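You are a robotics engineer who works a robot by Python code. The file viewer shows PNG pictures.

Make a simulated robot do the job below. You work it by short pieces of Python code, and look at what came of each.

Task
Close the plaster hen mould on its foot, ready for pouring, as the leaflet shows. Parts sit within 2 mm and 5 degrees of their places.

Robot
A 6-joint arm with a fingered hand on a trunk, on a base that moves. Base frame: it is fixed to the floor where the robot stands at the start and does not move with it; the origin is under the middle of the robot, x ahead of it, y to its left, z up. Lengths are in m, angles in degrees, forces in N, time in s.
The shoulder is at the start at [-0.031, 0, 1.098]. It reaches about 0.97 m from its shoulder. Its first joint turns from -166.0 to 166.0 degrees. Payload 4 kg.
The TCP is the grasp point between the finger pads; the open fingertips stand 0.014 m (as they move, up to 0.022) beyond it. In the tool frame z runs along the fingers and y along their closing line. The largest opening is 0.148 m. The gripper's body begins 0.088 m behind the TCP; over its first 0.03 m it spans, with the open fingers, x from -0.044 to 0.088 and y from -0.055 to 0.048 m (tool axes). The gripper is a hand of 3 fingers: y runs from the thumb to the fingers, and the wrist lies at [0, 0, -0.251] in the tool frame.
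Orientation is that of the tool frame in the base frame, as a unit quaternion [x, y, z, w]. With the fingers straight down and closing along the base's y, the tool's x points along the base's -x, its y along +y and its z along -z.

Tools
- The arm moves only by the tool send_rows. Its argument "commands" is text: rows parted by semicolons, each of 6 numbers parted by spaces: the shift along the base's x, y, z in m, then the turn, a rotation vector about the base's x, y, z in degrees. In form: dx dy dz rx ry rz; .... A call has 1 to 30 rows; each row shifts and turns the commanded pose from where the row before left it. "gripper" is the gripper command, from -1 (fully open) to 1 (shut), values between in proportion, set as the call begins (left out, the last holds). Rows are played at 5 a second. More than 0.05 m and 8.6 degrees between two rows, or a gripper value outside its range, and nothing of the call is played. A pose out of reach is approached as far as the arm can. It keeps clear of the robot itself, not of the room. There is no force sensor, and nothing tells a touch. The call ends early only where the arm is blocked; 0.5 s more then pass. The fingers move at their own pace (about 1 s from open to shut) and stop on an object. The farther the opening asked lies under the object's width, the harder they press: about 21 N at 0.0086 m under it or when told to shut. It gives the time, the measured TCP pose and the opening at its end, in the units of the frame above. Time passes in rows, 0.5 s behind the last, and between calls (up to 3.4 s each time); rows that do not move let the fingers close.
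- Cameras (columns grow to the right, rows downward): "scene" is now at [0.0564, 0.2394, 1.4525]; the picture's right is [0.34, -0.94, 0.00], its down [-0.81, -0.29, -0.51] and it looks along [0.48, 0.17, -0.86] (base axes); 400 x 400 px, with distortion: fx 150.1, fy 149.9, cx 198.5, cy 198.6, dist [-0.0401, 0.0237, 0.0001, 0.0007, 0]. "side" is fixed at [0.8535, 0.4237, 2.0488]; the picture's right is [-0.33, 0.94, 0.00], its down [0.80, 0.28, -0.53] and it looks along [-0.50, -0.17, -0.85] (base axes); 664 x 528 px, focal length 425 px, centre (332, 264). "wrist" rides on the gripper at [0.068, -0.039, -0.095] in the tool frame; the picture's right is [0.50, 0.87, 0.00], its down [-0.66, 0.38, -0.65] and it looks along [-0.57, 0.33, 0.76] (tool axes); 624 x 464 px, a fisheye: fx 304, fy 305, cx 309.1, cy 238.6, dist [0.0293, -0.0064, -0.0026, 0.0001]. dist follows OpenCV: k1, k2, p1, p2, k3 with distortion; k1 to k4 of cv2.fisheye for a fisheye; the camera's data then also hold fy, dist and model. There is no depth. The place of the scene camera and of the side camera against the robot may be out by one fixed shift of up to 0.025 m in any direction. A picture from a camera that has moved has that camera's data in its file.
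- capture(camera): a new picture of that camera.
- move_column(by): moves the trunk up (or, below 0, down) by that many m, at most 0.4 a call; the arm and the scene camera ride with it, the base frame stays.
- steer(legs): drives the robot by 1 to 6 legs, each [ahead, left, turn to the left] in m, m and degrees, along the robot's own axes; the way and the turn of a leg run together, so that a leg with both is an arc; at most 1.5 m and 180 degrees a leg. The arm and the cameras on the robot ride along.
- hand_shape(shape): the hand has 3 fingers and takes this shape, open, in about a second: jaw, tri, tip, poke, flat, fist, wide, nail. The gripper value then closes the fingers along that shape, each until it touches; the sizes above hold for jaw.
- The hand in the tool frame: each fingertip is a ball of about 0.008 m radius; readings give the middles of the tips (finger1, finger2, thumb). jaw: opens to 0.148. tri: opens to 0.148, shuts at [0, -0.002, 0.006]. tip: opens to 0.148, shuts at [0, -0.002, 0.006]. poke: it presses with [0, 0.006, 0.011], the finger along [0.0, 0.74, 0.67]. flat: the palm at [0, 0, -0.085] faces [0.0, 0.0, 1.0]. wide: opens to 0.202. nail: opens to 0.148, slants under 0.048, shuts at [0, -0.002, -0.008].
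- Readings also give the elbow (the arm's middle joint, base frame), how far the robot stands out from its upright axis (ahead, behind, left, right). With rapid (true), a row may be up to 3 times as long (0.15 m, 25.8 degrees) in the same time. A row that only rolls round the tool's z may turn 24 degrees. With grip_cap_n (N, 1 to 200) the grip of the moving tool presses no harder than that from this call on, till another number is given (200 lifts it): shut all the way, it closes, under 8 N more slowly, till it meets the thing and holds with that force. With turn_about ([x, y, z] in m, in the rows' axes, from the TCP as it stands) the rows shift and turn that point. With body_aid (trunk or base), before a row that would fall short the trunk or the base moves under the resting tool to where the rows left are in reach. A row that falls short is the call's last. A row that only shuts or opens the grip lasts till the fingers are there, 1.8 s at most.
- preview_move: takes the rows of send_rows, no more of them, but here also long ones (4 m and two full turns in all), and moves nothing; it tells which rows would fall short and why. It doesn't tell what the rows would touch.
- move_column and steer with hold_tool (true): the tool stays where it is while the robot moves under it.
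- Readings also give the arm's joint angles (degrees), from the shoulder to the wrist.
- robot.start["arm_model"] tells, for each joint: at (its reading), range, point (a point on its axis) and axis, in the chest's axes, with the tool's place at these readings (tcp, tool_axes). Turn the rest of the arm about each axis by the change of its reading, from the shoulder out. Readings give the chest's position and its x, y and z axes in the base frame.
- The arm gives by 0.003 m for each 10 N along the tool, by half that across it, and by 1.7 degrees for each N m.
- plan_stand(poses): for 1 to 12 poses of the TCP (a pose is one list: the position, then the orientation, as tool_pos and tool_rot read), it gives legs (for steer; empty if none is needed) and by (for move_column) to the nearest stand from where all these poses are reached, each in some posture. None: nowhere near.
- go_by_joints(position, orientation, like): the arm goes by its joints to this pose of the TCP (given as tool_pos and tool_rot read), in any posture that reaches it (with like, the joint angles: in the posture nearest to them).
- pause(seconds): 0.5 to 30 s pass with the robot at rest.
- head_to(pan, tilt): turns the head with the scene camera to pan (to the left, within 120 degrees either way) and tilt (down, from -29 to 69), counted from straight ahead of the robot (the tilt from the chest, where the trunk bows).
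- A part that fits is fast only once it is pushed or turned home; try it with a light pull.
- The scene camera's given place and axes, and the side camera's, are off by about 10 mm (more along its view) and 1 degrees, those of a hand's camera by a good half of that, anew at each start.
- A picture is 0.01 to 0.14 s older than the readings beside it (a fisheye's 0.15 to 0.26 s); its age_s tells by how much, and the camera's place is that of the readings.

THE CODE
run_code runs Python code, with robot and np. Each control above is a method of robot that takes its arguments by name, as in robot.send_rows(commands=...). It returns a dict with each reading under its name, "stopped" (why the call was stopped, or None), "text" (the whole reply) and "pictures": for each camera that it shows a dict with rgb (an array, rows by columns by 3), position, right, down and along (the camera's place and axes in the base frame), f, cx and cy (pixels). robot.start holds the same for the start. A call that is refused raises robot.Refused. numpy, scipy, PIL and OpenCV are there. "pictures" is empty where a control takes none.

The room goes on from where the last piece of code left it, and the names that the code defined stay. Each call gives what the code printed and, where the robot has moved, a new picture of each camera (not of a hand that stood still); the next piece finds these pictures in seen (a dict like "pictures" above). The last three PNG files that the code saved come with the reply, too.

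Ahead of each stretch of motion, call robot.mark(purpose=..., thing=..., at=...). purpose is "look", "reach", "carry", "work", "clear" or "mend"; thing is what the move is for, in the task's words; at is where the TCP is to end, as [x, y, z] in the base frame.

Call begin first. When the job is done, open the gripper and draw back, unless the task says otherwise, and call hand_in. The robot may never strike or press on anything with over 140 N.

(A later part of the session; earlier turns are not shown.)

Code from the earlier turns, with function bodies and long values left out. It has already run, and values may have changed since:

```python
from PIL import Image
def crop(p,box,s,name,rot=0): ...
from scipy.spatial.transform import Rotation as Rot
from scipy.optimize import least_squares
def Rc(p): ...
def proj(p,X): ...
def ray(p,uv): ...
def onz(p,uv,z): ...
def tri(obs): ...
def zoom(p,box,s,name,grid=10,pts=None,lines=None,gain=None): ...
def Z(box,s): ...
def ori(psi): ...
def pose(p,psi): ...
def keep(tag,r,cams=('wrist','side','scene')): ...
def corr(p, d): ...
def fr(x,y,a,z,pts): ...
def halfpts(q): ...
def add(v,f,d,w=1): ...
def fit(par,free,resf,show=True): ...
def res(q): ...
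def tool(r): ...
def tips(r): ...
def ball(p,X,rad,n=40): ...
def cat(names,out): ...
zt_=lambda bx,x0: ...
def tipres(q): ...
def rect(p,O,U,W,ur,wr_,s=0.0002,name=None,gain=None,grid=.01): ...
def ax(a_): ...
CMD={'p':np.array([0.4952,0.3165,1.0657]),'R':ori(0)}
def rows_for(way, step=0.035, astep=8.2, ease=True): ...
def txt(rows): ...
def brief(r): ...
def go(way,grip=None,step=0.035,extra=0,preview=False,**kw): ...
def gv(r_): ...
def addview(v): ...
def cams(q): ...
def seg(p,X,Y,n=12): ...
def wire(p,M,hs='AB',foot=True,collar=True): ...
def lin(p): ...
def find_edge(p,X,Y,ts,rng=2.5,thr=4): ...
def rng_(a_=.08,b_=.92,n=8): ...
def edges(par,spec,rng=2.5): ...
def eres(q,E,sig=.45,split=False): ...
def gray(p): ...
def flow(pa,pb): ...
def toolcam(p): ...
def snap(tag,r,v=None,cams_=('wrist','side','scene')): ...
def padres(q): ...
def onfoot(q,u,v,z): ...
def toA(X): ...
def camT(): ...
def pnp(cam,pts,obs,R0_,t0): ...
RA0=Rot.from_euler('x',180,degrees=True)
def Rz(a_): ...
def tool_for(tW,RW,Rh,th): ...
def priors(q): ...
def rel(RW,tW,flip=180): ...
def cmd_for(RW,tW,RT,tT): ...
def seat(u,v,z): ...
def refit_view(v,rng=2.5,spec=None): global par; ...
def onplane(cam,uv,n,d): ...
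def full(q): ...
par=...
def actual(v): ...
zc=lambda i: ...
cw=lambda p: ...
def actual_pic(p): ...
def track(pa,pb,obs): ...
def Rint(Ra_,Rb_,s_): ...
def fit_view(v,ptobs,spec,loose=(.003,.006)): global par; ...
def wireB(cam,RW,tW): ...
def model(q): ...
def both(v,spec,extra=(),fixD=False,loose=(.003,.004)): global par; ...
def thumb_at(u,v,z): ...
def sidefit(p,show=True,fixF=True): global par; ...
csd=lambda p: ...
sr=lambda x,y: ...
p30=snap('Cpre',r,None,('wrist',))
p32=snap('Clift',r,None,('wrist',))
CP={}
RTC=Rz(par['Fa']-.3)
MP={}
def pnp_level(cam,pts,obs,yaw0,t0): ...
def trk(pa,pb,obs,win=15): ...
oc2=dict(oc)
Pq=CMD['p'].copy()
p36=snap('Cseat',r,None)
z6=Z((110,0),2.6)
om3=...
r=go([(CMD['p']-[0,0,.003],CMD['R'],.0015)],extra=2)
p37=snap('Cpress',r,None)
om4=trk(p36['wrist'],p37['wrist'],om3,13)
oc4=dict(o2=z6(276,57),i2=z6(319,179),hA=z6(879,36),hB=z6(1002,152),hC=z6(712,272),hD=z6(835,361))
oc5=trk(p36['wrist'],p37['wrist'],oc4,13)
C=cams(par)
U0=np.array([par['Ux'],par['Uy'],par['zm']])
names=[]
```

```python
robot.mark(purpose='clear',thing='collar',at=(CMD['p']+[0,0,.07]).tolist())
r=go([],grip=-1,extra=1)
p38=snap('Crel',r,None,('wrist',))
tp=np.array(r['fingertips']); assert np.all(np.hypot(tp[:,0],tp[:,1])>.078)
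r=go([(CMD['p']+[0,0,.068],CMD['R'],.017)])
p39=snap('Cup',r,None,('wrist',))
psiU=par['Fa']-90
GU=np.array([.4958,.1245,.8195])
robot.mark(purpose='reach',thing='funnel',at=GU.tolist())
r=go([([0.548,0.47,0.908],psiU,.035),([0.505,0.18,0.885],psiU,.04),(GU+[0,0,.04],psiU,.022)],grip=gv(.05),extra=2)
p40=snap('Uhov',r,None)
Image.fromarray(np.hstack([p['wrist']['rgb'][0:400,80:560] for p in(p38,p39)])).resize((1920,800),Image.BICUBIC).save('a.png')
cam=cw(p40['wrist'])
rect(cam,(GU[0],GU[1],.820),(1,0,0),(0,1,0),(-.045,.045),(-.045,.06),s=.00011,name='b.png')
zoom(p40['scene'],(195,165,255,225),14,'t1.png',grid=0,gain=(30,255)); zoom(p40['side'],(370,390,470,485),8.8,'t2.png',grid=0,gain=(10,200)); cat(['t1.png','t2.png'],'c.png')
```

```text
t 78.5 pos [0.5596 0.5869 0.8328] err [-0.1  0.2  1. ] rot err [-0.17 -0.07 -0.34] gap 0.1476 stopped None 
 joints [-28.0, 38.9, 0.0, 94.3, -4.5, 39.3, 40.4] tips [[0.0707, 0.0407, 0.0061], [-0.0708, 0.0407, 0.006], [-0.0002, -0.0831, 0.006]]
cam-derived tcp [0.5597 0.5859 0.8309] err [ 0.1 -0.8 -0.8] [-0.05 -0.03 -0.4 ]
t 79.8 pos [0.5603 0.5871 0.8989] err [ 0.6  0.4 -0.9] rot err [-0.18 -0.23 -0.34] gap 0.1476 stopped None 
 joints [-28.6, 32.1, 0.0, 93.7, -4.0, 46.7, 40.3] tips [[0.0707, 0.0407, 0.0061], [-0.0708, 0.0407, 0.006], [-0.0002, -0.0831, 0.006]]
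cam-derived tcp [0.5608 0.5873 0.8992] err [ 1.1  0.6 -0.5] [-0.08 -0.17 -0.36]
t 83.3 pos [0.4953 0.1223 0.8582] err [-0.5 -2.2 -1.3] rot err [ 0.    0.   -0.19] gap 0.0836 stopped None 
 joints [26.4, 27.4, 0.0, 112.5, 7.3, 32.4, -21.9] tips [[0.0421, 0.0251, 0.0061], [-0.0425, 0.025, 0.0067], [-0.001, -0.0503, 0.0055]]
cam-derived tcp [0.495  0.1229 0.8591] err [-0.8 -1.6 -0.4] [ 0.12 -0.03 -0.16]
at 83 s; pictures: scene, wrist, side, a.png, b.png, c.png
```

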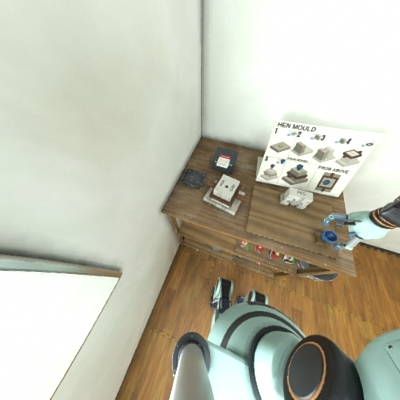

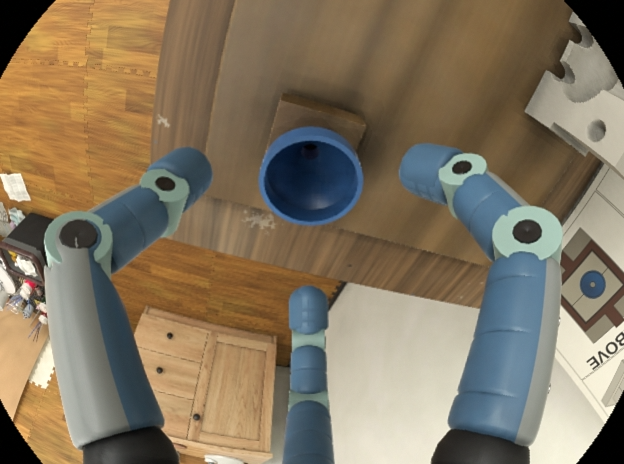

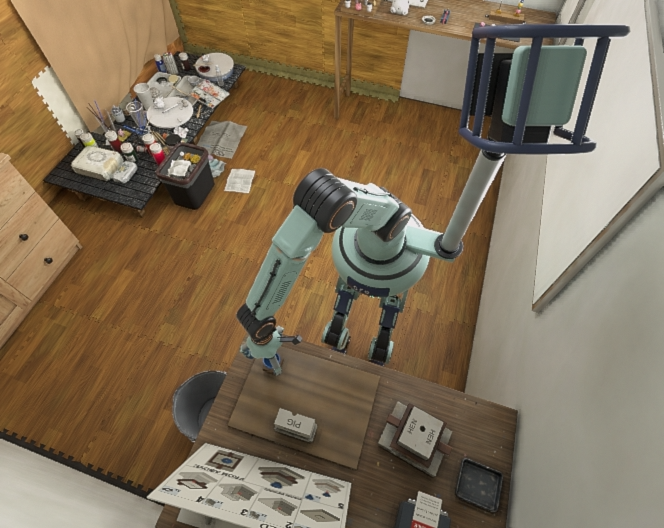

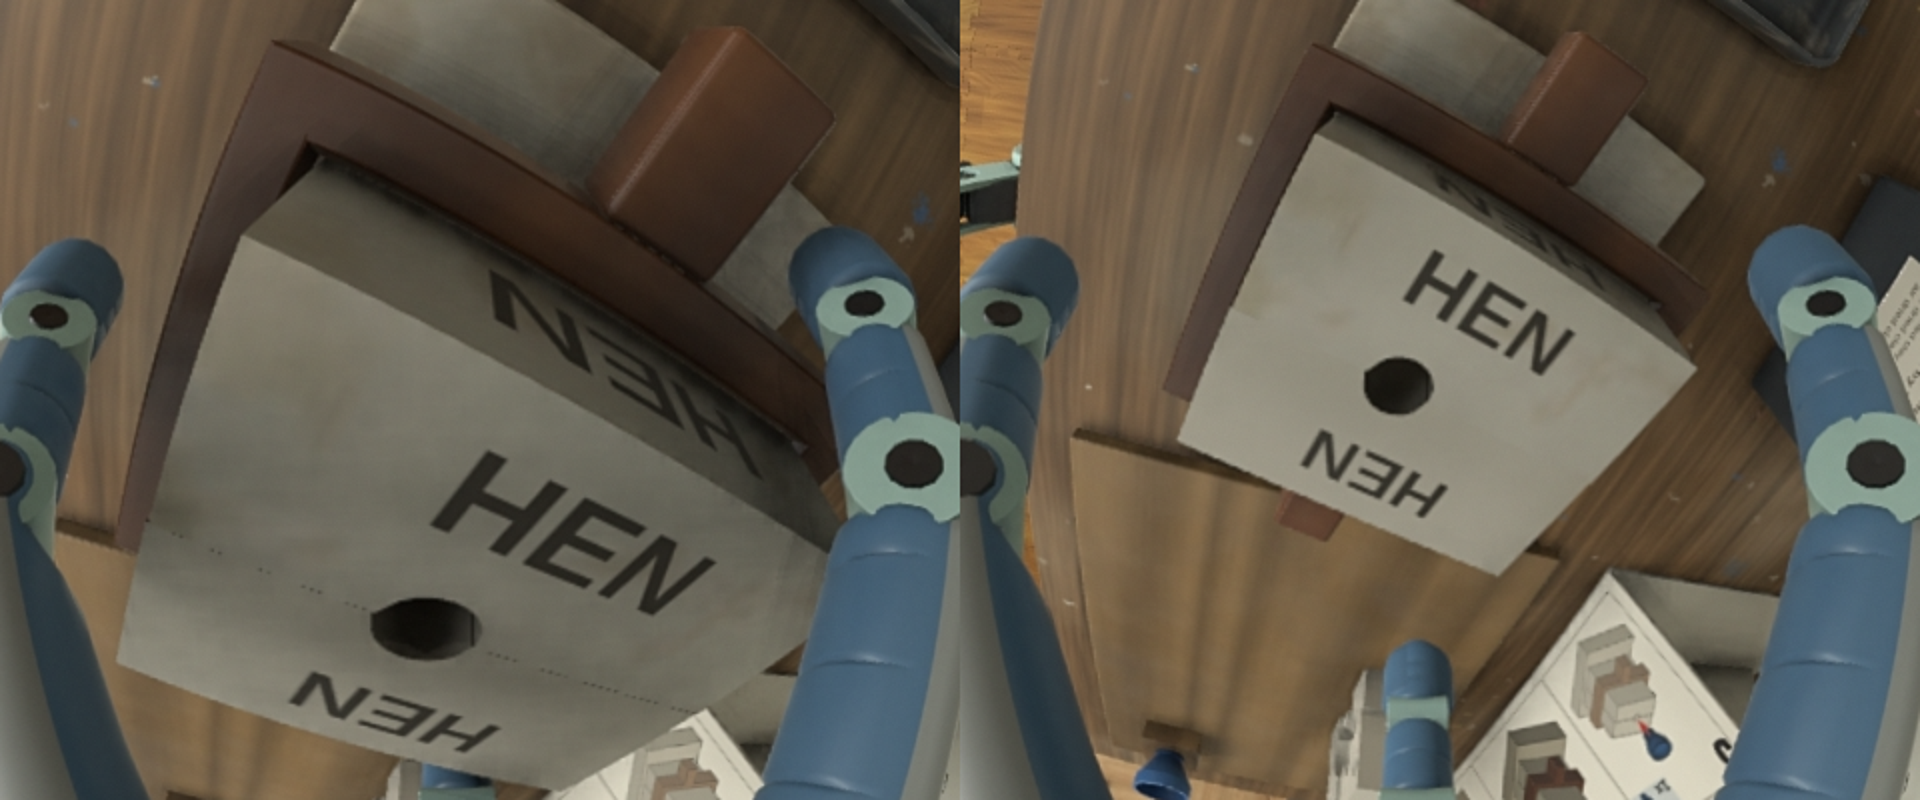

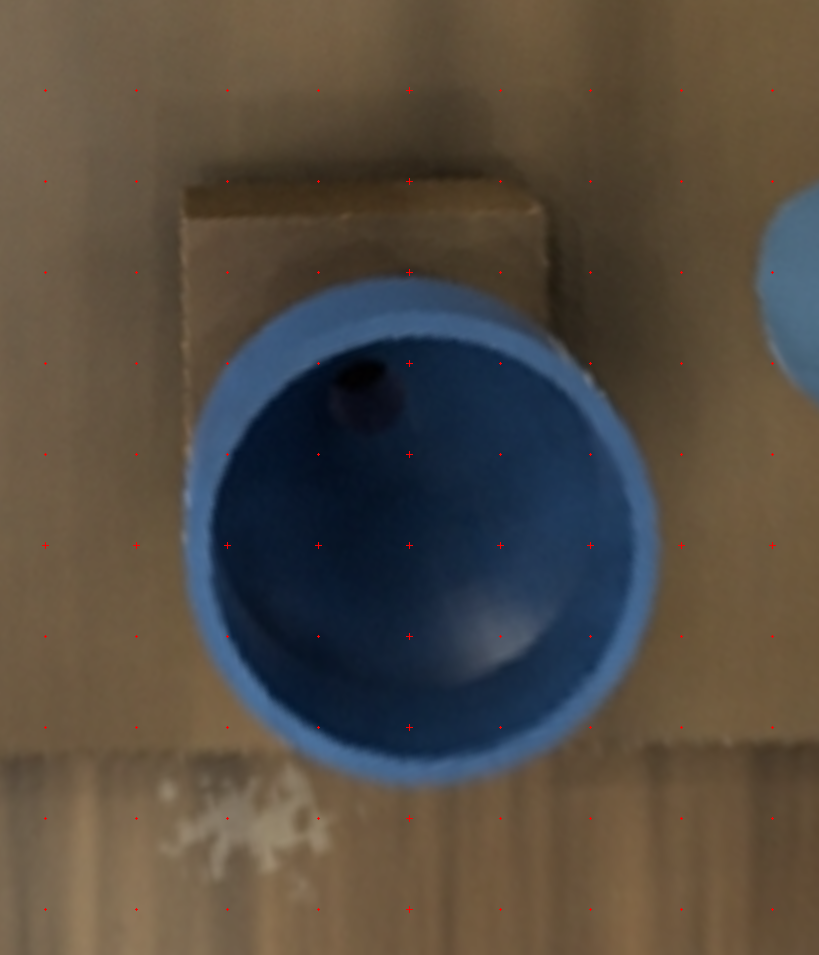

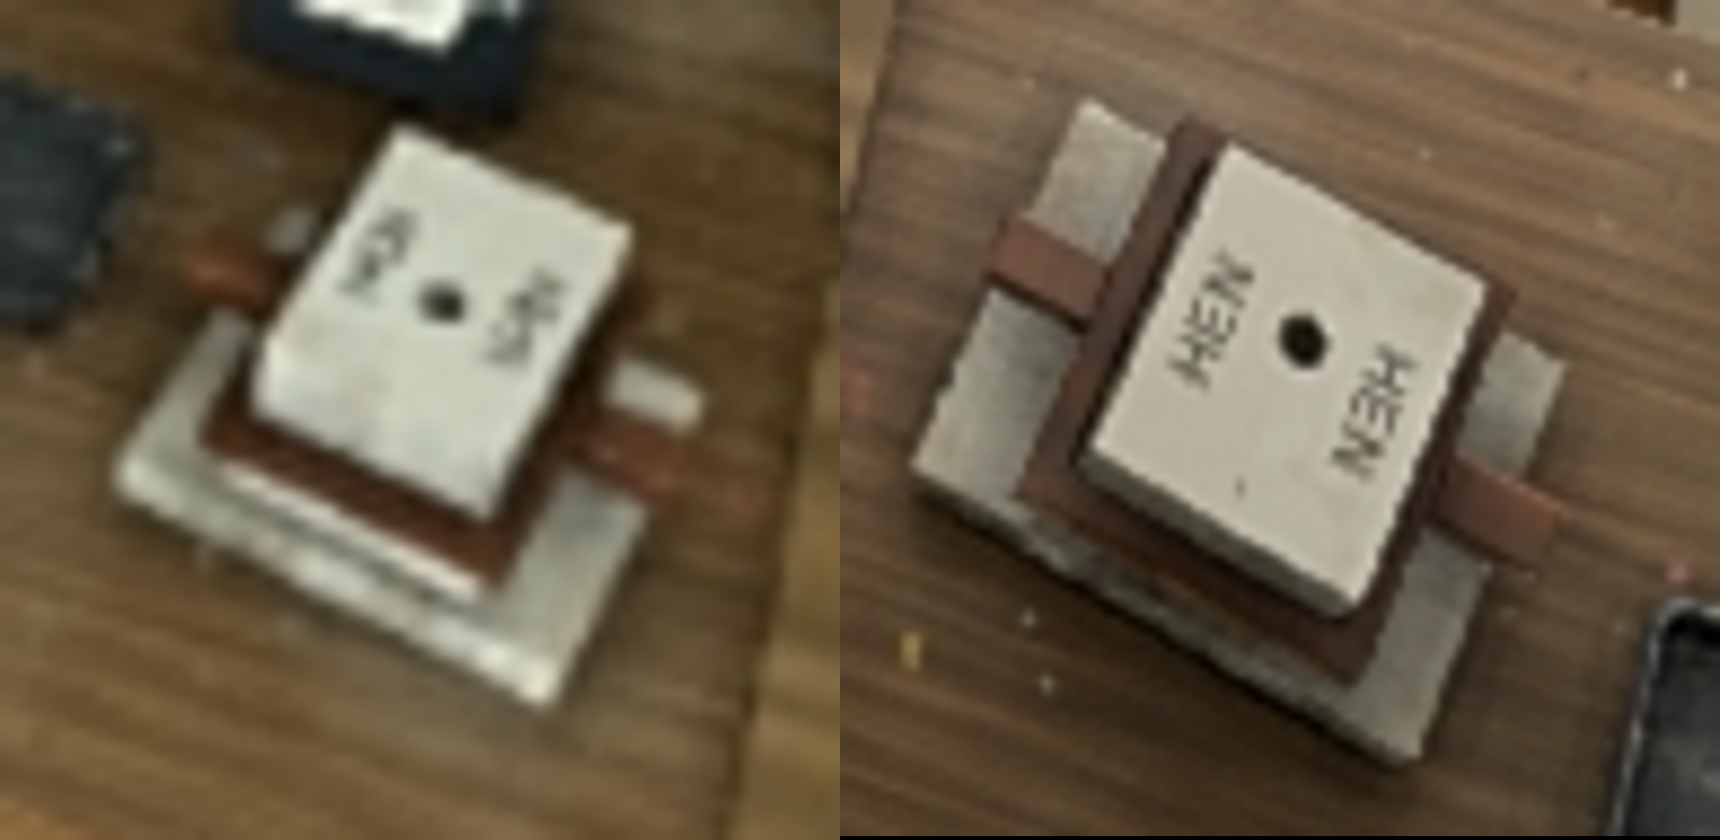

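```python
def circ(c_,rad,ang,tilt=(0,0)):
    Rt=Rot.from_rotvec([tilt[0],tilt[1],0]); return c_+Rt.apply(np.c_[rad*np.cos(ang),rad*np.sin(ang),0*ang])
def circ_edges(cam,c_,rad,angs,rng=3,tilt=(0,0),thr=4):
    o=[]
    for a_ in angs:
        X,Y=circ(c_,rad,np.array([a_,a_+1e-2]),tilt)
        f_=find_edge(cam,X,Y,[0.],rng,thr)
        if f_: o.append((a_,f_[0][1],f_[0][2]))
    return np.array([x[0] for x in o]),np.array([x[1] for x in o]),np.array([x[2] for x in o])
def fit_rim(cam,c0,rad,angs=None,freez=True,freer=False,rng=3,tiltfree=False):
    angs=np.linspace(0,2*np.pi,48,endpoint=False) if angs is None else angs
    x=np.r_[c0,rad,0,0]; m=np.array([1,1,freez,freer,tiltfree,tiltfree],bool)
    for it in range(3):
        A_,U_,N_=circ_edges(cam,x[:3],x[3],angs,rng if it==0 else 2,x[4:])
        def F(y):
            z=x.copy(); z[m]=y; return ((proj(cam,circ(z[:3],z[3],A_,z[4:]))-U_)*N_).sum(1)
        s_=least_squares(F,x[m],x_scale=.01,loss='soft_l1',f_scale=.3); x[m]=s_.x
    return x,np.sqrt(np.mean(s_.fun**2)),len(A_)
C=cams(par)
for nm,cam,c0 in(('w1',C['w1'],(.4959,.1235)),('w12',C['w12'],(.4933,.1255)),('w29',C['w29'],(.498,.1205)),('w17',C['w17'],(.495,.1255)),('p40',cw(p40['wrist']),(.4972,.1245))):
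    x,e_,n=fit_rim(cam,np.r_[c0,.821],.0228,freez=False,freer=True); print(nm,x[:4],round(e_,2),n,cam['position'])
```

```text
w1 [0.496  0.1241 0.821  0.0225] 0.75 42 [0.4249 0.2755 1.1576]
w12 [0.493  0.1259 0.821  0.0225] 0.11 48 [0.6918 0.1532 0.9949]
w29 [0.4978 0.121  0.821  0.0228] 0.36 44 [0.4819 0.3219 0.9337]
w17 [0.4939 0.1256 0.821  0.0225] 0.11 48 [0.678  0.1478 0.9527]
p40 [0.4969 0.1248 0.821  0.0231] 0.14 48 [0.4709 0.1972 0.9504]
at 83 s; pictures: none, as the robot has not moved
```

```python
ta,Ra=actual_pic(p40['wrist'])
GU=np.array([.4964,.1262,.8225])
tU,RU=cmd_for(Ra,ta,ori(psiU),GU); print(tU)
robot.mark(purpose='reach',thing='funnel',at=GU.tolist())
r=go([(tU+[0,0,.014],RU,.012),(tU,RU,.007)],extra=2)
p41=snap('Upre',r,None,('wrist',))
def camtoolpic(p):
    c_=camT(); c_['rgb']=p['rgb']; return c_
x,e_,n=fit_rim(camtoolpic(p41['wrist']),np.array([0,0,-.001]),.0226,rng=6); print('rim in tool',x,e_,n)
zoom(p41['wrist'],(170,110,450,350),4,'a.png',lines=[proj(camT(),circ(x[:3],x[3],np.linspace(0,6.3,60)))])
```

```text
[0.4971 0.1278 0.8229]
t 84.7 pos [0.4971 0.127  0.8223] err [-0.  -0.8 -0.6] rot err [-0.05 -0.01 -0.35] gap 0.0836 stopped None 
 joints [25.5, 31.8, 0.0, 112.4, 8.0, 27.9, -21.9] tips [[0.0421, 0.0251, 0.0061], [-0.0425, 0.025, 0.0067], [-0.001, -0.0503, 0.0055]]
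cam-derived tcp [0.4975 0.1276 0.8222] err [ 0.3 -0.2 -0.7] [ 0.08  0.07 -0.34]
rim in tool [-0.0006 -0.0004 -0.0008  0.0226  0.      0.    ] 0.16724492368174232 48
at 85 s; pictures: scene, wrist, side, a.png
```

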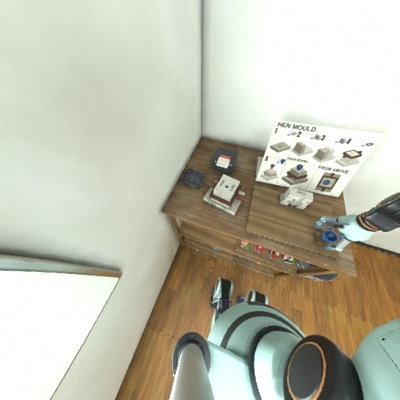

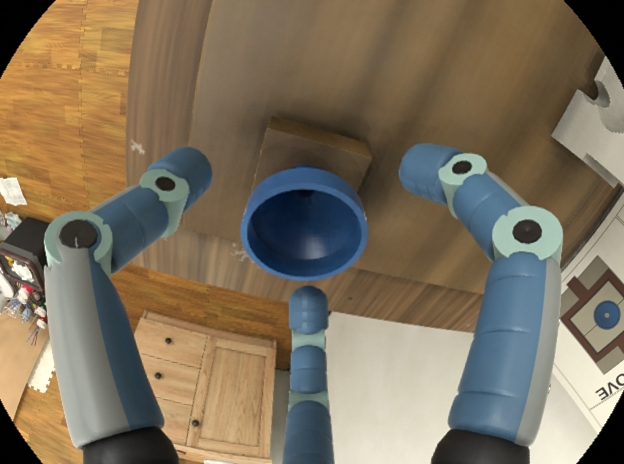

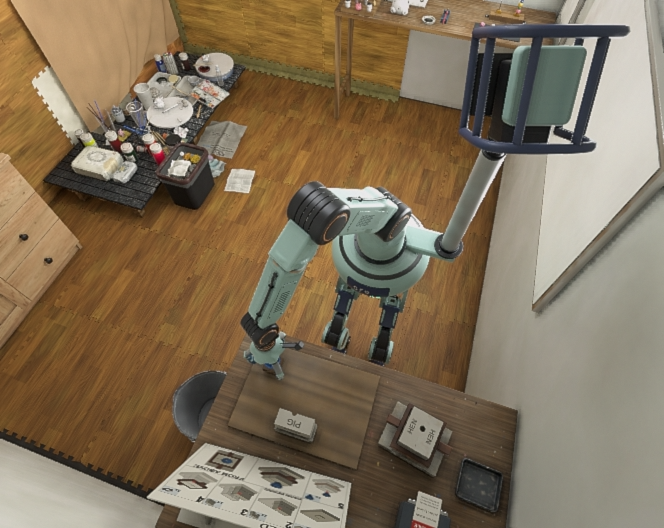

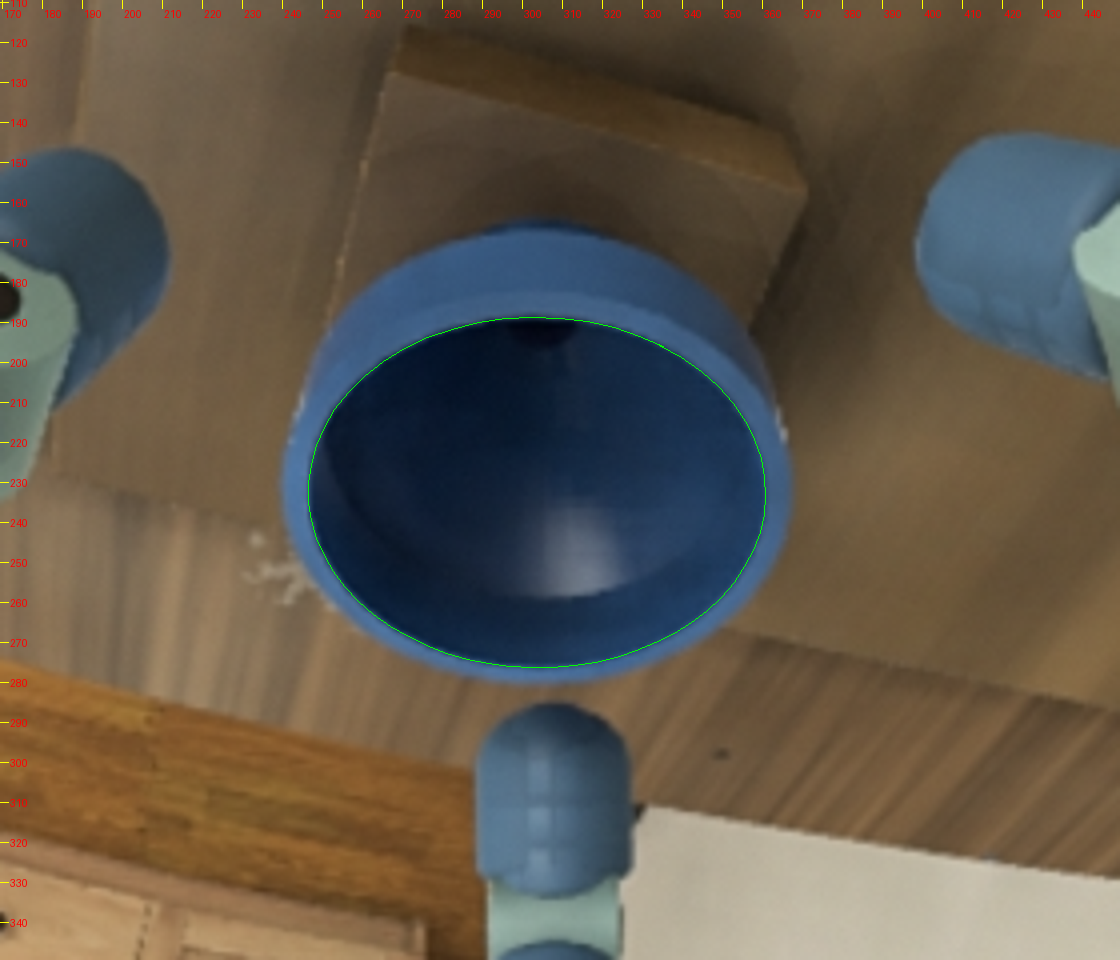

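```python
x41,_,_=fit_rim(camtoolpic(p41['wrist']),x[:3],.0226,tiltfree=True); print(x41[:3],np.degrees(x41[4:]))
r=go([],grip=1,extra=3,grip_cap_n=8)
p42=snap('Ugrip',r,None,('wrist',))
x42,e_,n=fit_rim(camtoolpic(p42['wrist']),x[:3],.0226,rng=6,tiltfree=True); print(x42[:3],np.degrees(x42[4:]),e_,n)
zoom(p42['wrist'],(170,110,450,350),4,'a.png',lines=[proj(camT(),circ(x42[:3],x42[3],np.linspace(0,6.3,60),x42[4:]))])
```

```text
[-0.0005 -0.0005 -0.0009] [-0.1602  0.2711]
t 86.7 pos [0.497  0.1269 0.8223] err [-0.1 -0.9 -0.6] rot err [-0.05 -0.01 -0.35] gap 0.0434 stopped None 
 joints [25.5, 31.8, 0.0, 112.4, 7.9, 28.0, -21.9] tips [[0.0261, 0.0165, 0.0066], [-0.0277, 0.0147, 0.0063], [0.0004, -0.0283, 0.0066]]
cam-derived tcp [0.4974 0.1276 0.8222] err [ 0.2 -0.2 -0.7] [ 0.07  0.09 -0.34]
[-0.0003  0.0019 -0.0012] [1.9288 0.5918] 0.1201112763255803 48
at 87 s; pictures: scene, wrist, side, a.png
```

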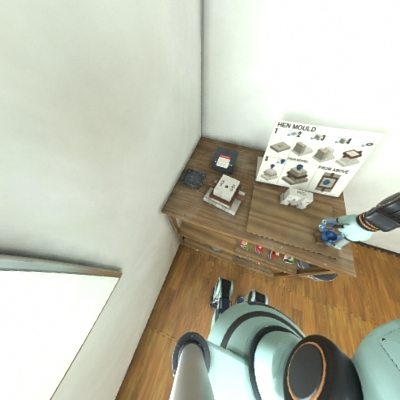

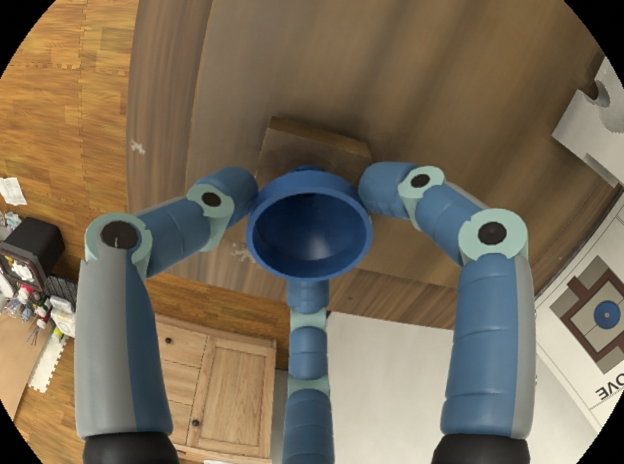

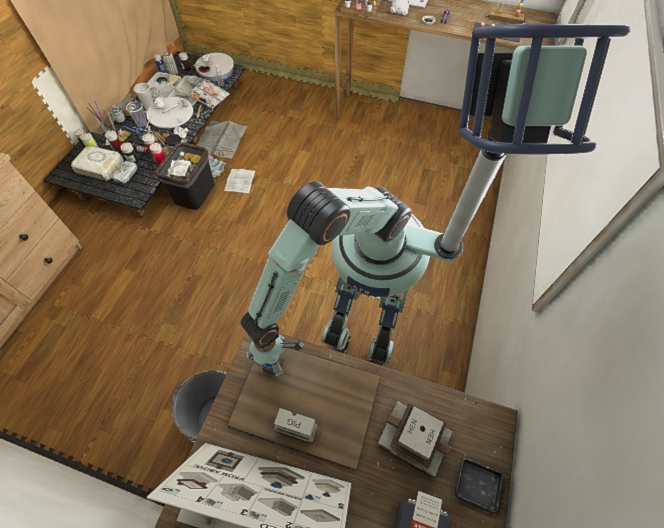

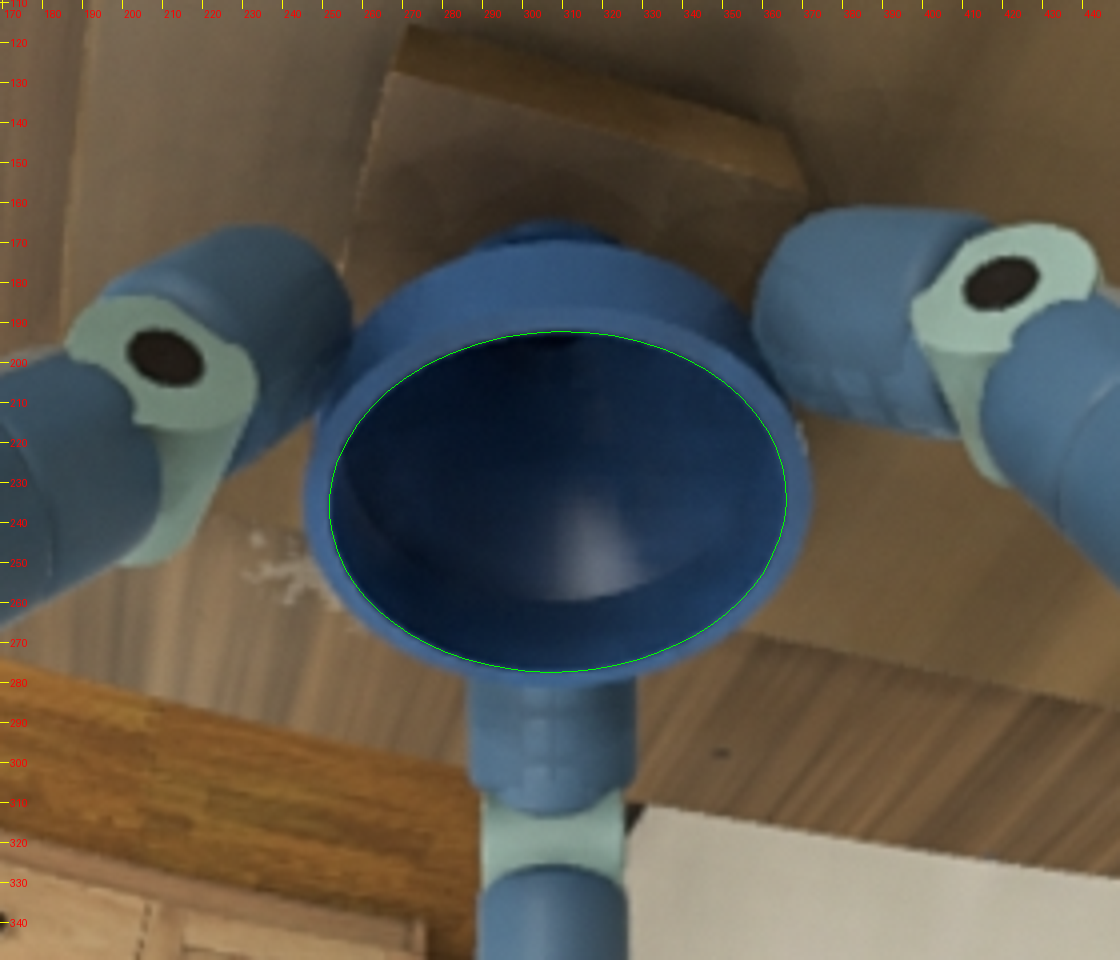

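```python
robot.mark(purpose='carry',thing='funnel',at=seat(-.0082,0,par['H']+.039).tolist())
r=go([(tU+[0,0,.016],CMD['R'],.004),(tU+[0,0,.034],CMD['R'],.009)],extra=1)
p43=snap('Ulift',r,None)
x43,e_,n=fit_rim(camtoolpic(p43['wrist']),x42[:3],.0226,rng=6,tiltfree=True); print(x43[:3],np.degrees(x43[4:]),e_,n)
zoom(p43['wrist'],(170,80,450,320),4,'a.png',lines=[proj(camT(),circ(x43[:3],x43[3],np.linspace(0,6.3,60),x43[4:]))],gain=(0,200))
zoom(p43['scene'],(305,205,375,260),13,'b.png',grid=0)
```

```text
t 88.3 pos [0.4955 0.127  0.8574] err [-1.6 -0.8  0.5] rot err [ 0.03 -0.1  -0.35] gap 0.0426 stopped None 
 joints [25.8, 27.6, 0.0, 112.7, 7.1, 31.9, -21.2] tips [[0.0261, 0.0165, 0.0066], [-0.0261, 0.0146, 0.0058], [0.0004, -0.0283, 0.0066]]
cam-derived tcp [0.4979 0.1268 0.8557] err [ 0.8 -1.  -1.2] [ 0.06 -0.13 -0.25]
[-0.0004  0.0023 -0.0017] [ 2.2033 -0.2495] 0.1276596547335808 48
at 88 s; pictures: scene, wrist, side, a.png, b.png
```

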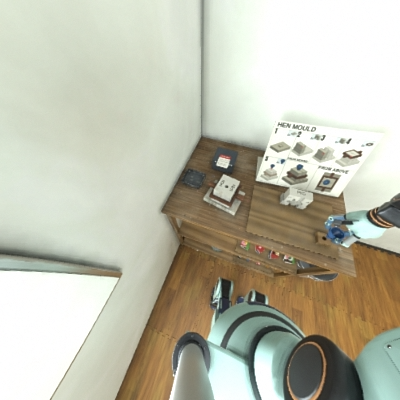

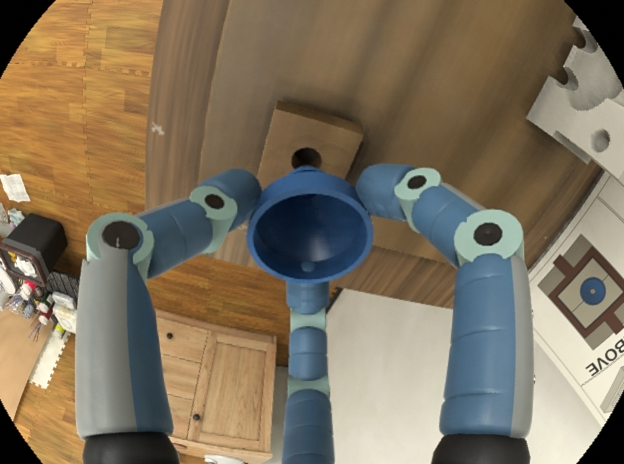

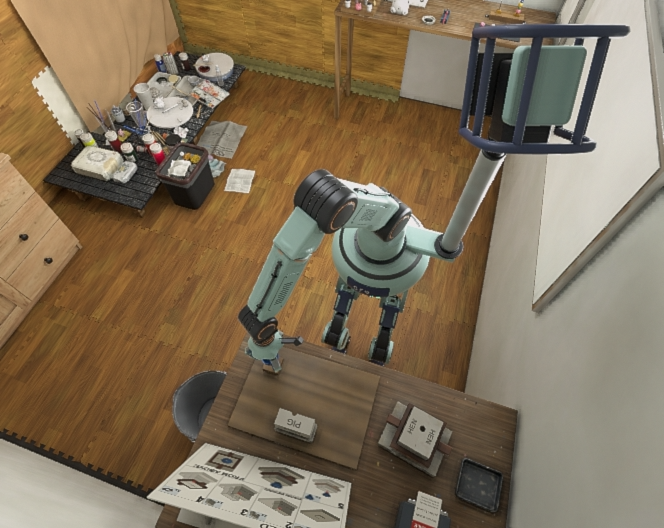

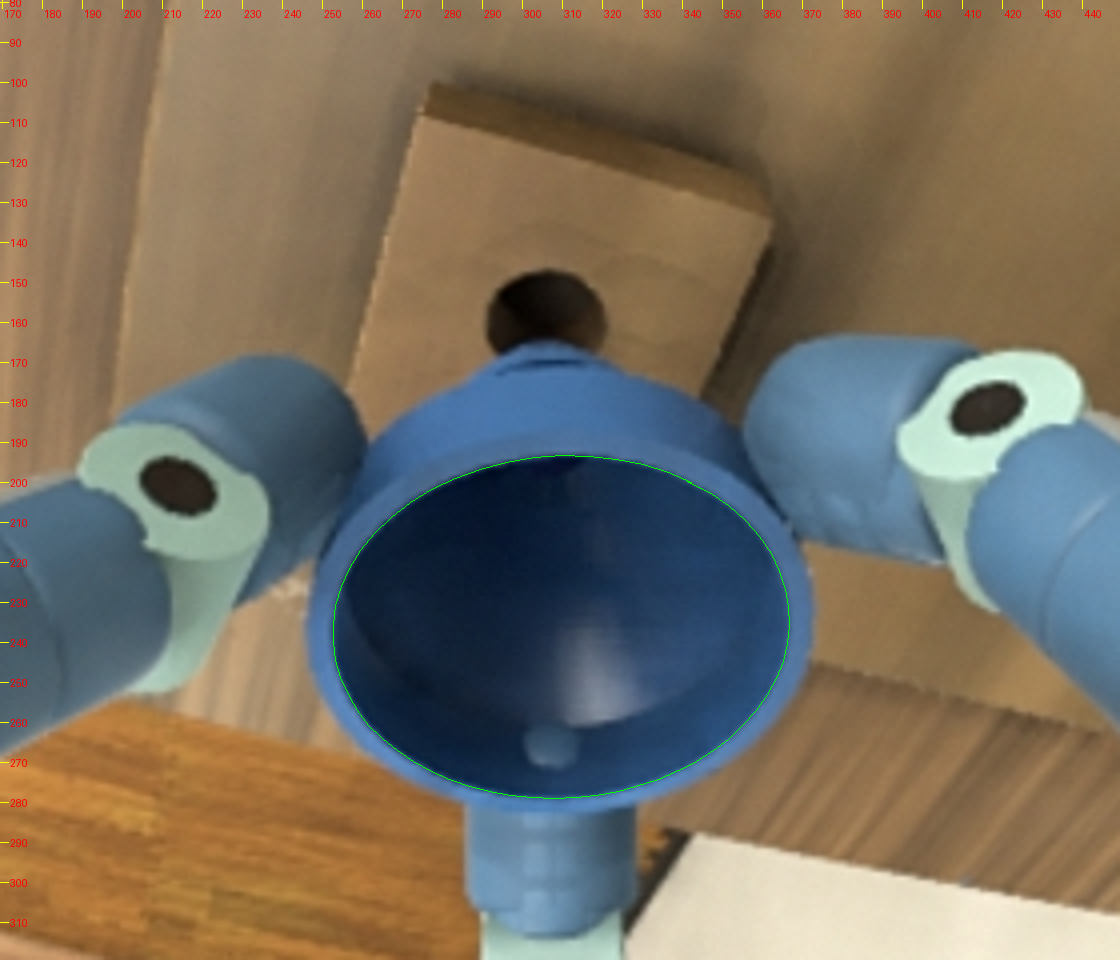

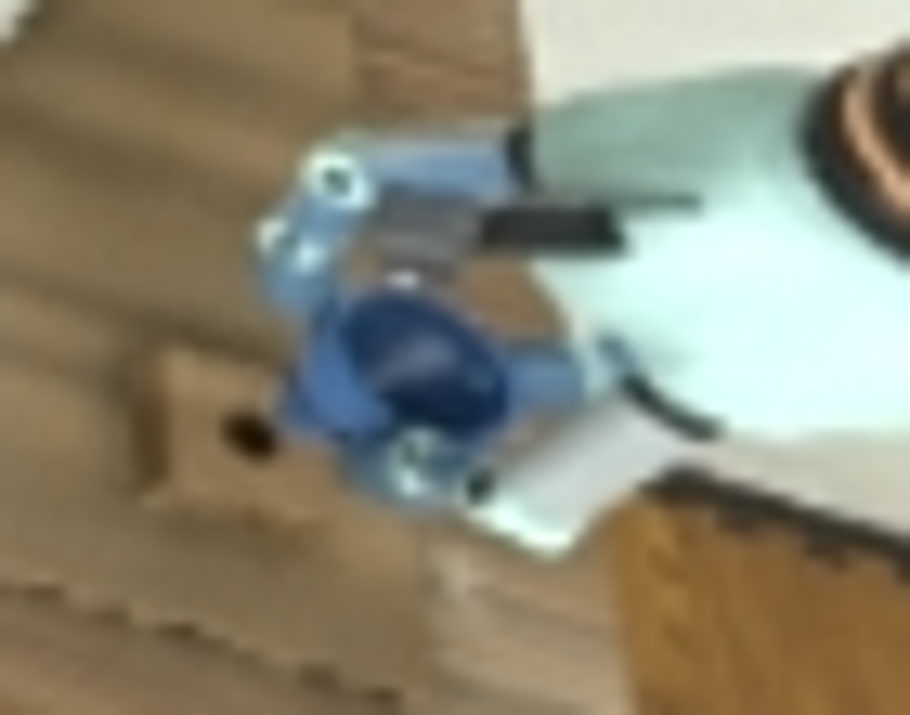

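```python
def fun_hand(x): return Rot.from_rotvec([x[4],x[5],0])*RA0,x[:3]
Rf,tf=fun_hand(x43)
RTU=ori(psiU)*RA0
hole=seat(-.0084,.0002,par['H'])
th_,Rh_=tool_for(hole+[0,0,.066],RTU,Rf,tf); print(th_,(Rh_*ori(psiU).inv()).as_rotvec(degrees=True))
Rs=CMD['R']
way=[([0.502,0.17,0.905],Rint(Rs,Rh_,.2),.025),([0.525,0.36,0.95],Rint(Rs,Rh_,.6),.04),(th_+[-.004,-.03,.014],Rh_,.04),(th_,Rh_,.014)]
r=go(way,extra=2)
p44=snap('Uhovm',r,None)
x44,e_,n=fit_rim(camtoolpic(p44['wrist']),x43[:3],.0226,rng=5,tiltfree=True); print(x44[:3],np.degrees(x44[4:]),e_,n)
zoom(p44['wrist'],(130,10,490,320),3.5,'a.png',lines=[proj(camT(),circ(x44[:3],x44[3],np.linspace(0,6.3,60),x44[4:]))],gain=(0,220))
zoom(p44['scene'],(195,150,265,225),12,'b.png',grid=0)
```

```text
[0.5536 0.5886 0.9347] [-0.1571 -2.2118  0.    ]
t 92.1 pos [0.5513 0.5865 0.9335] err [-2.3 -2.1 -1.2] rot err [-0.19  0.13 -0.35] gap 0.0426 stopped None 
 joints [-30.6, 27.4, 0.0, 96.1, -8.1, 47.4, 46.3] tips [[0.0275, 0.0157, 0.0051], [-0.0261, 0.0146, 0.0058], [0.0004, -0.0283, 0.0066]]
cam-derived tcp [0.553  0.587  0.9325] err [-0.6 -1.6 -2.3] [-0.19 -0.07 -0.44]
[-0.0003  0.0022 -0.0016] [ 2.1816 -0.3792] 0.14932807939548134 48
at 92 s; pictures: scene, wrist, side, a.png, b.png
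```

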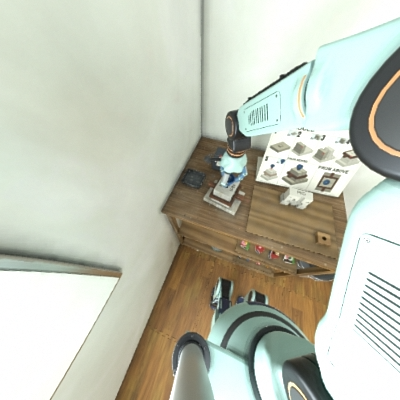

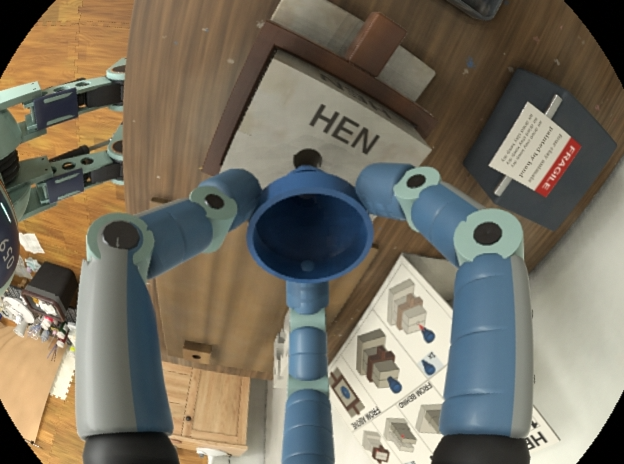

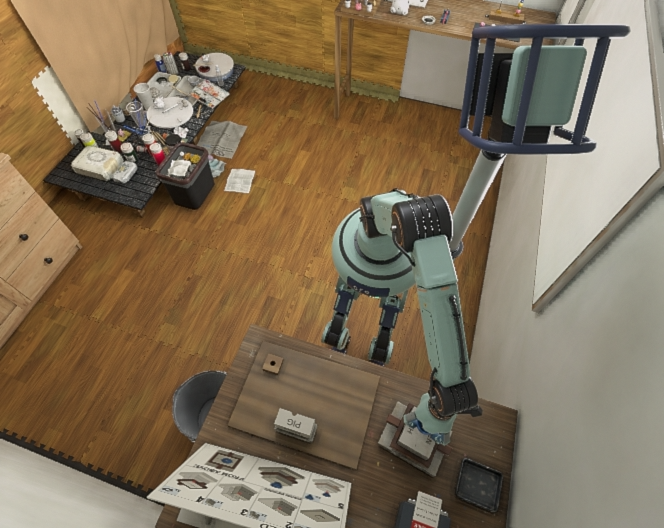

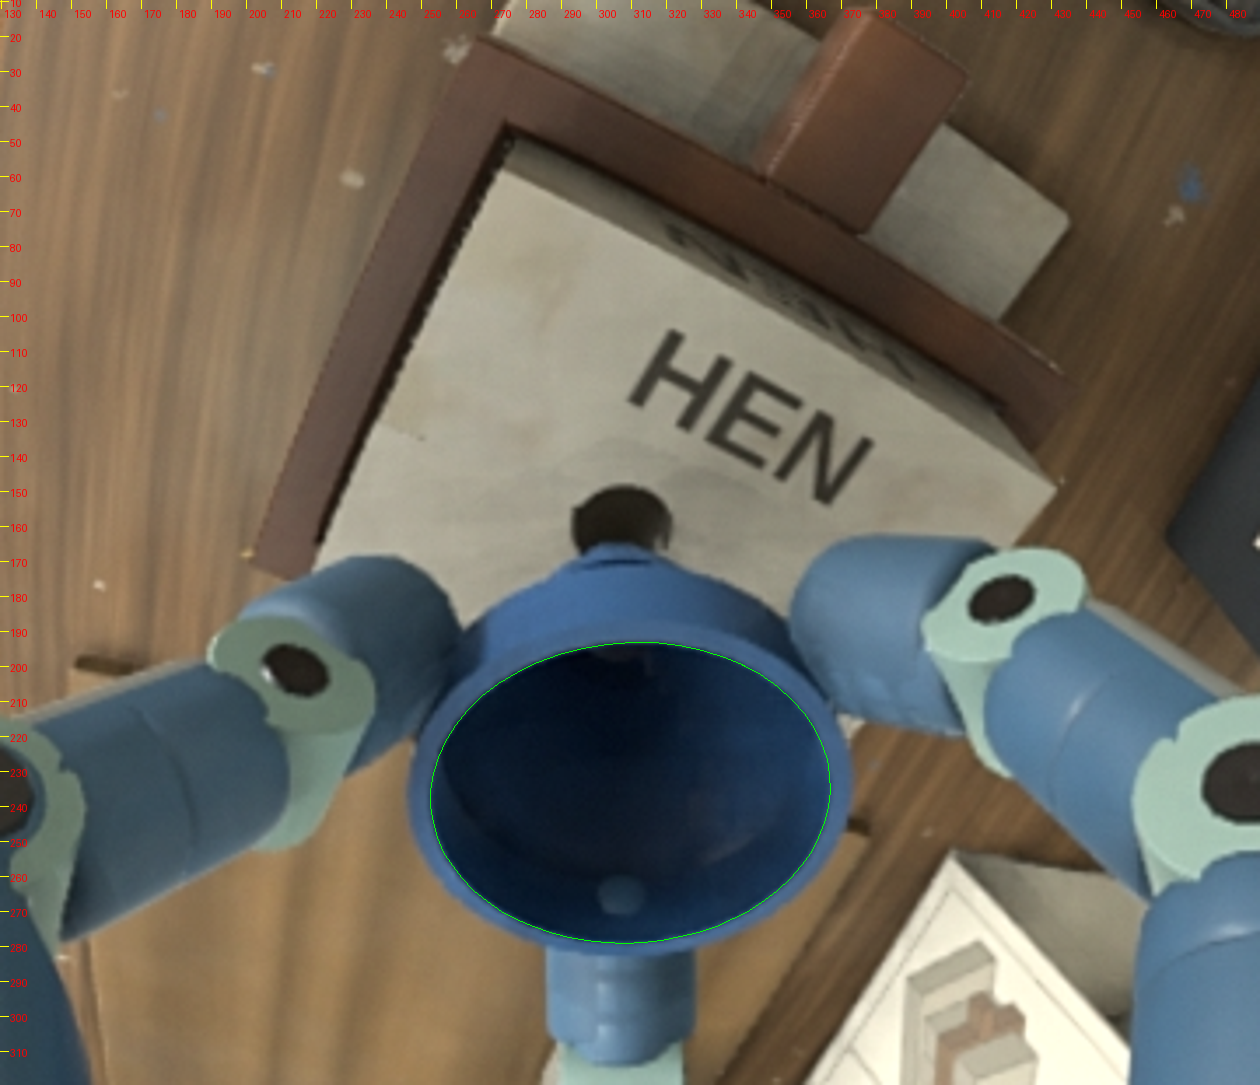

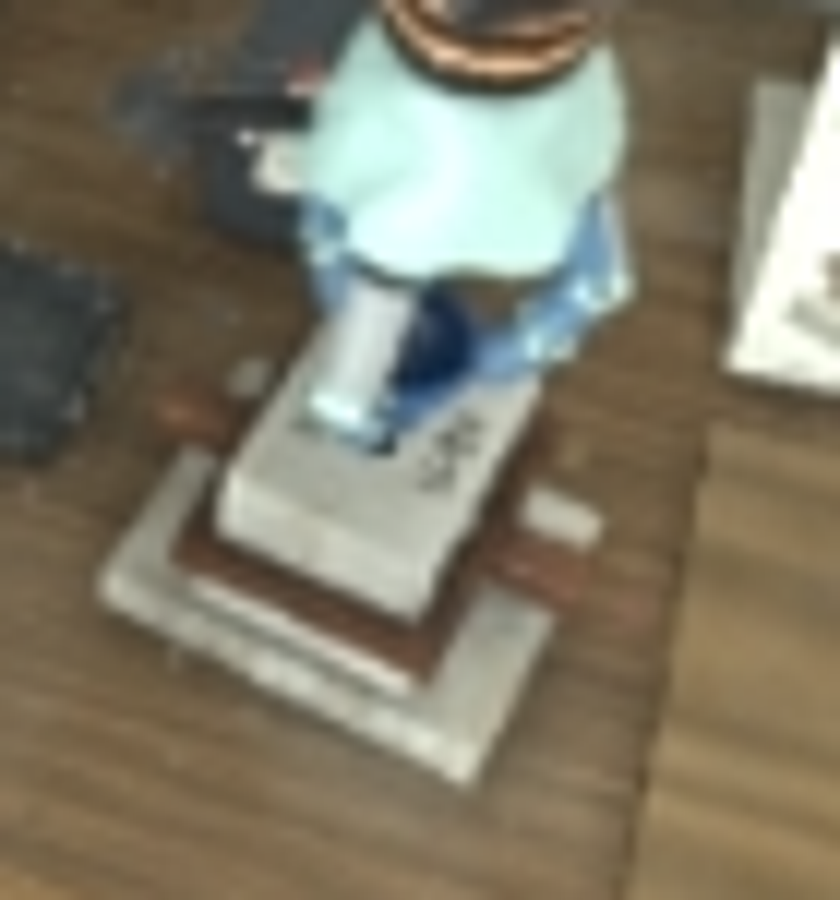

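```python
z7=Z((130,10),3.5)
MP['Atno']=np.array([.0503,.0424,par['H']])
om5=dict(Ah1=z7(626,401),Ah2=z7(671,329),An1=z7(831,507),An2=z7(875,440),Atfo=z7(501,167),Atno=z7(1057,490))
cam=cw(p44['wrist'])
RM,tM=pnp_level(cam,MP,om5,par['Fa'],seat(0,0,0)); rel(RM,tM,0)
h0=RM.apply(MP['hole'])+tM
d=cam['position']-h0; a0=np.arctan2(d[1],d[0])
xh,e_,n=fit_rim(cam,h0,.008,angs=a0+np.linspace(-1.9,1.9,25),freez=False,freer=True); print('hole',xh[:4],h0,e_,n)
ta,Ra=actual_pic(p44['wrist']); Rf,tf=fun_hand(x44)
RW=Ra*Rf; tW=ta+Ra.apply(tf); axis=RW.apply([0,0,1]); print('axis',axis,'rim over top',tW[2]-h0[2])
for L_ in(.0375,.052): print(L_,(tW-axis*L_-xh[:3])*1000)
# the spout's visible edge
for uv in(z7(618,542),z7(595,547),z7(642,548),z7(580,556),z7(657,558)):
    dd=ray(cam,uv)[0]; o=[]
    for L_ in(.048,.050,.052,.054):
        c_=tW-axis*L_; X=cam['position']+dd*((c_-cam['position'])@axis)/(dd@axis); o.append(np.round(RW.inv().apply(X-c_)[:2]*1000,1)); o.append(round(np.linalg.norm(X-c_)*1000,1))
    print(o)
LL=[proj(cam,circ(xh[:3],xh[3],np.linspace(0,6.3,60)))]+[proj(cam,tW-axis*L_+RW.apply(circ(np.zeros(3),rr,np.linspace(0,6.3,60)))) for L_,rr in((.052,.007),(.037,.013),(.013,.0253))]
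zoom(p44['wrist'],(265,130,350,200),13,'a.png',lines=LL,gain=(0,200))
```

```text
level pnp rms 0.42147668866478444
in foot frame (mm) [-0.56  0.61 -0.32] turn [ 0.    0.   -0.07]
hole [0.5557 0.5882 0.8702 0.008 ] [0.5555 0.5883 0.8702] 0.2966209238069715 25
axis [-0.0012  0.0056  1.    ] rim over top 0.06401629063767356
0.0375 [-0.6048 -2.121  26.5169]
0.052 [-0.588  -2.2024 12.0171]
[array([7.4, 4.1]), np.float64(8.4), array([6.5, 3.5]), np.float64(7.4), array([5.6, 2.9]), np.float64(6.3), array([4.7, 2.3]), np.float64(5.3)]
[array([5.1, 6.6]), np.float64(8.3), array([4.2, 6. ]), np.float64(7.4), array([3.3, 5.5]), np.float64(6.4), array([2.3, 5. ]), np.float64(5.5)]
[array([8.2, 0.5]), np.float64(8.2), array([ 7.3, -0.1]), np.float64(7.3), array([ 6.4, -0.7]), np.float64(6.4), array([ 5.5, -1.3]), np.float64(5.7)]
[array([2.8, 7.8]), np.float64(8.3), array([1.9, 7.3]), np.float64(7.5), array([0.9, 6.8]), np.float64(6.8), array([-0.1,  6.2]), np.float64(6.2)]
[array([ 7.8, -2.2]), np.float64(8.1), array([ 6.9, -2.9]), np.float64(7.5), array([ 6. , -3.5]), np.float64(7.0), array([ 5.1, -4.2]), np.float64(6.6)]
at 92 s; pictures: a.png
```

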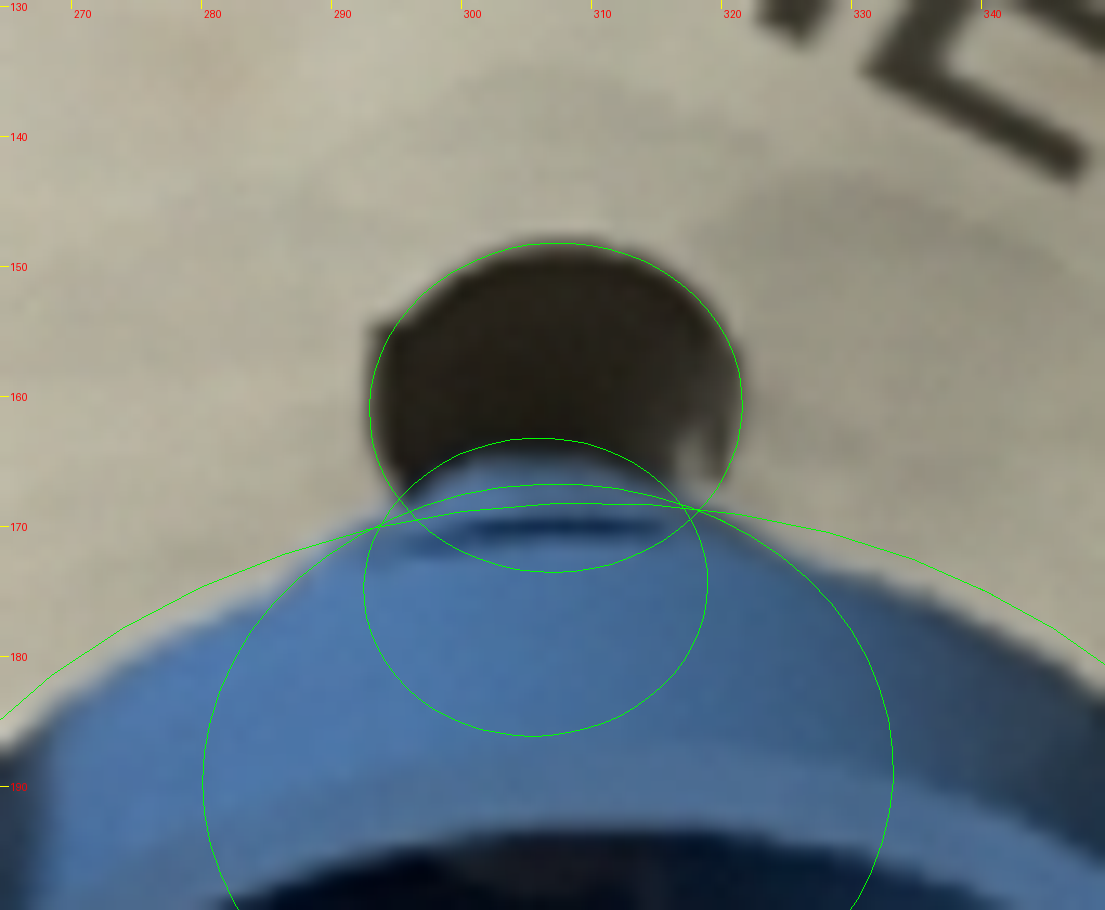

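```python
def upright(RW):
    a_=RW.apply([0,0,1]); return Rot.from_rotvec(np.cross(a_,[0,0,1]))*RW
wa=cmd_for(RW,tW,upright(RW),xh[:3]+[0,0,.0535])
robot.mark(purpose='carry',thing='funnel',at=(wa[0]-[0,0,.016]).tolist())
r=go([(*wa,.004)],extra=2)
p45=snap('Uhovm2',r,None,('wrist',))
x45,e_,n=fit_rim(camtoolpic(p45['wrist']),x44[:3],.0226,rng=4,tiltfree=True); print(x45[:3],np.degrees(x45[4:]),e_,n)
zoom(p45['wrist'],(130,10,490,320),3.5,'a.png',gain=(0,220))
zoom(p45['wrist'],(265,135,350,205),13,'b.png',gain=(0,200))
```

```text
t 93.2 pos [0.5541 0.5898 0.923 ] err [-0.1 -0.7 -1.2] rot err [ 0.06  0.09 -0.59] gap 0.0426 stopped None 
 joints [-30.3, 28.5, 0.0, 96.1, -7.5, 46.1, 45.8] tips [[0.0275, 0.0157, 0.0051], [-0.0261, 0.0146, 0.0058], [0.0004, -0.0283, 0.0066]]
cam-derived tcp [0.5553 0.589  0.9237] err [ 1.  -1.5 -0.6] [-0.01 -0.02 -0.48]
[-0.0002  0.0022 -0.0017] [ 2.2531 -0.3545] 0.15004851356956497 48
at 93 s; pictures: scene, wrist, side, a.png, b.png
```

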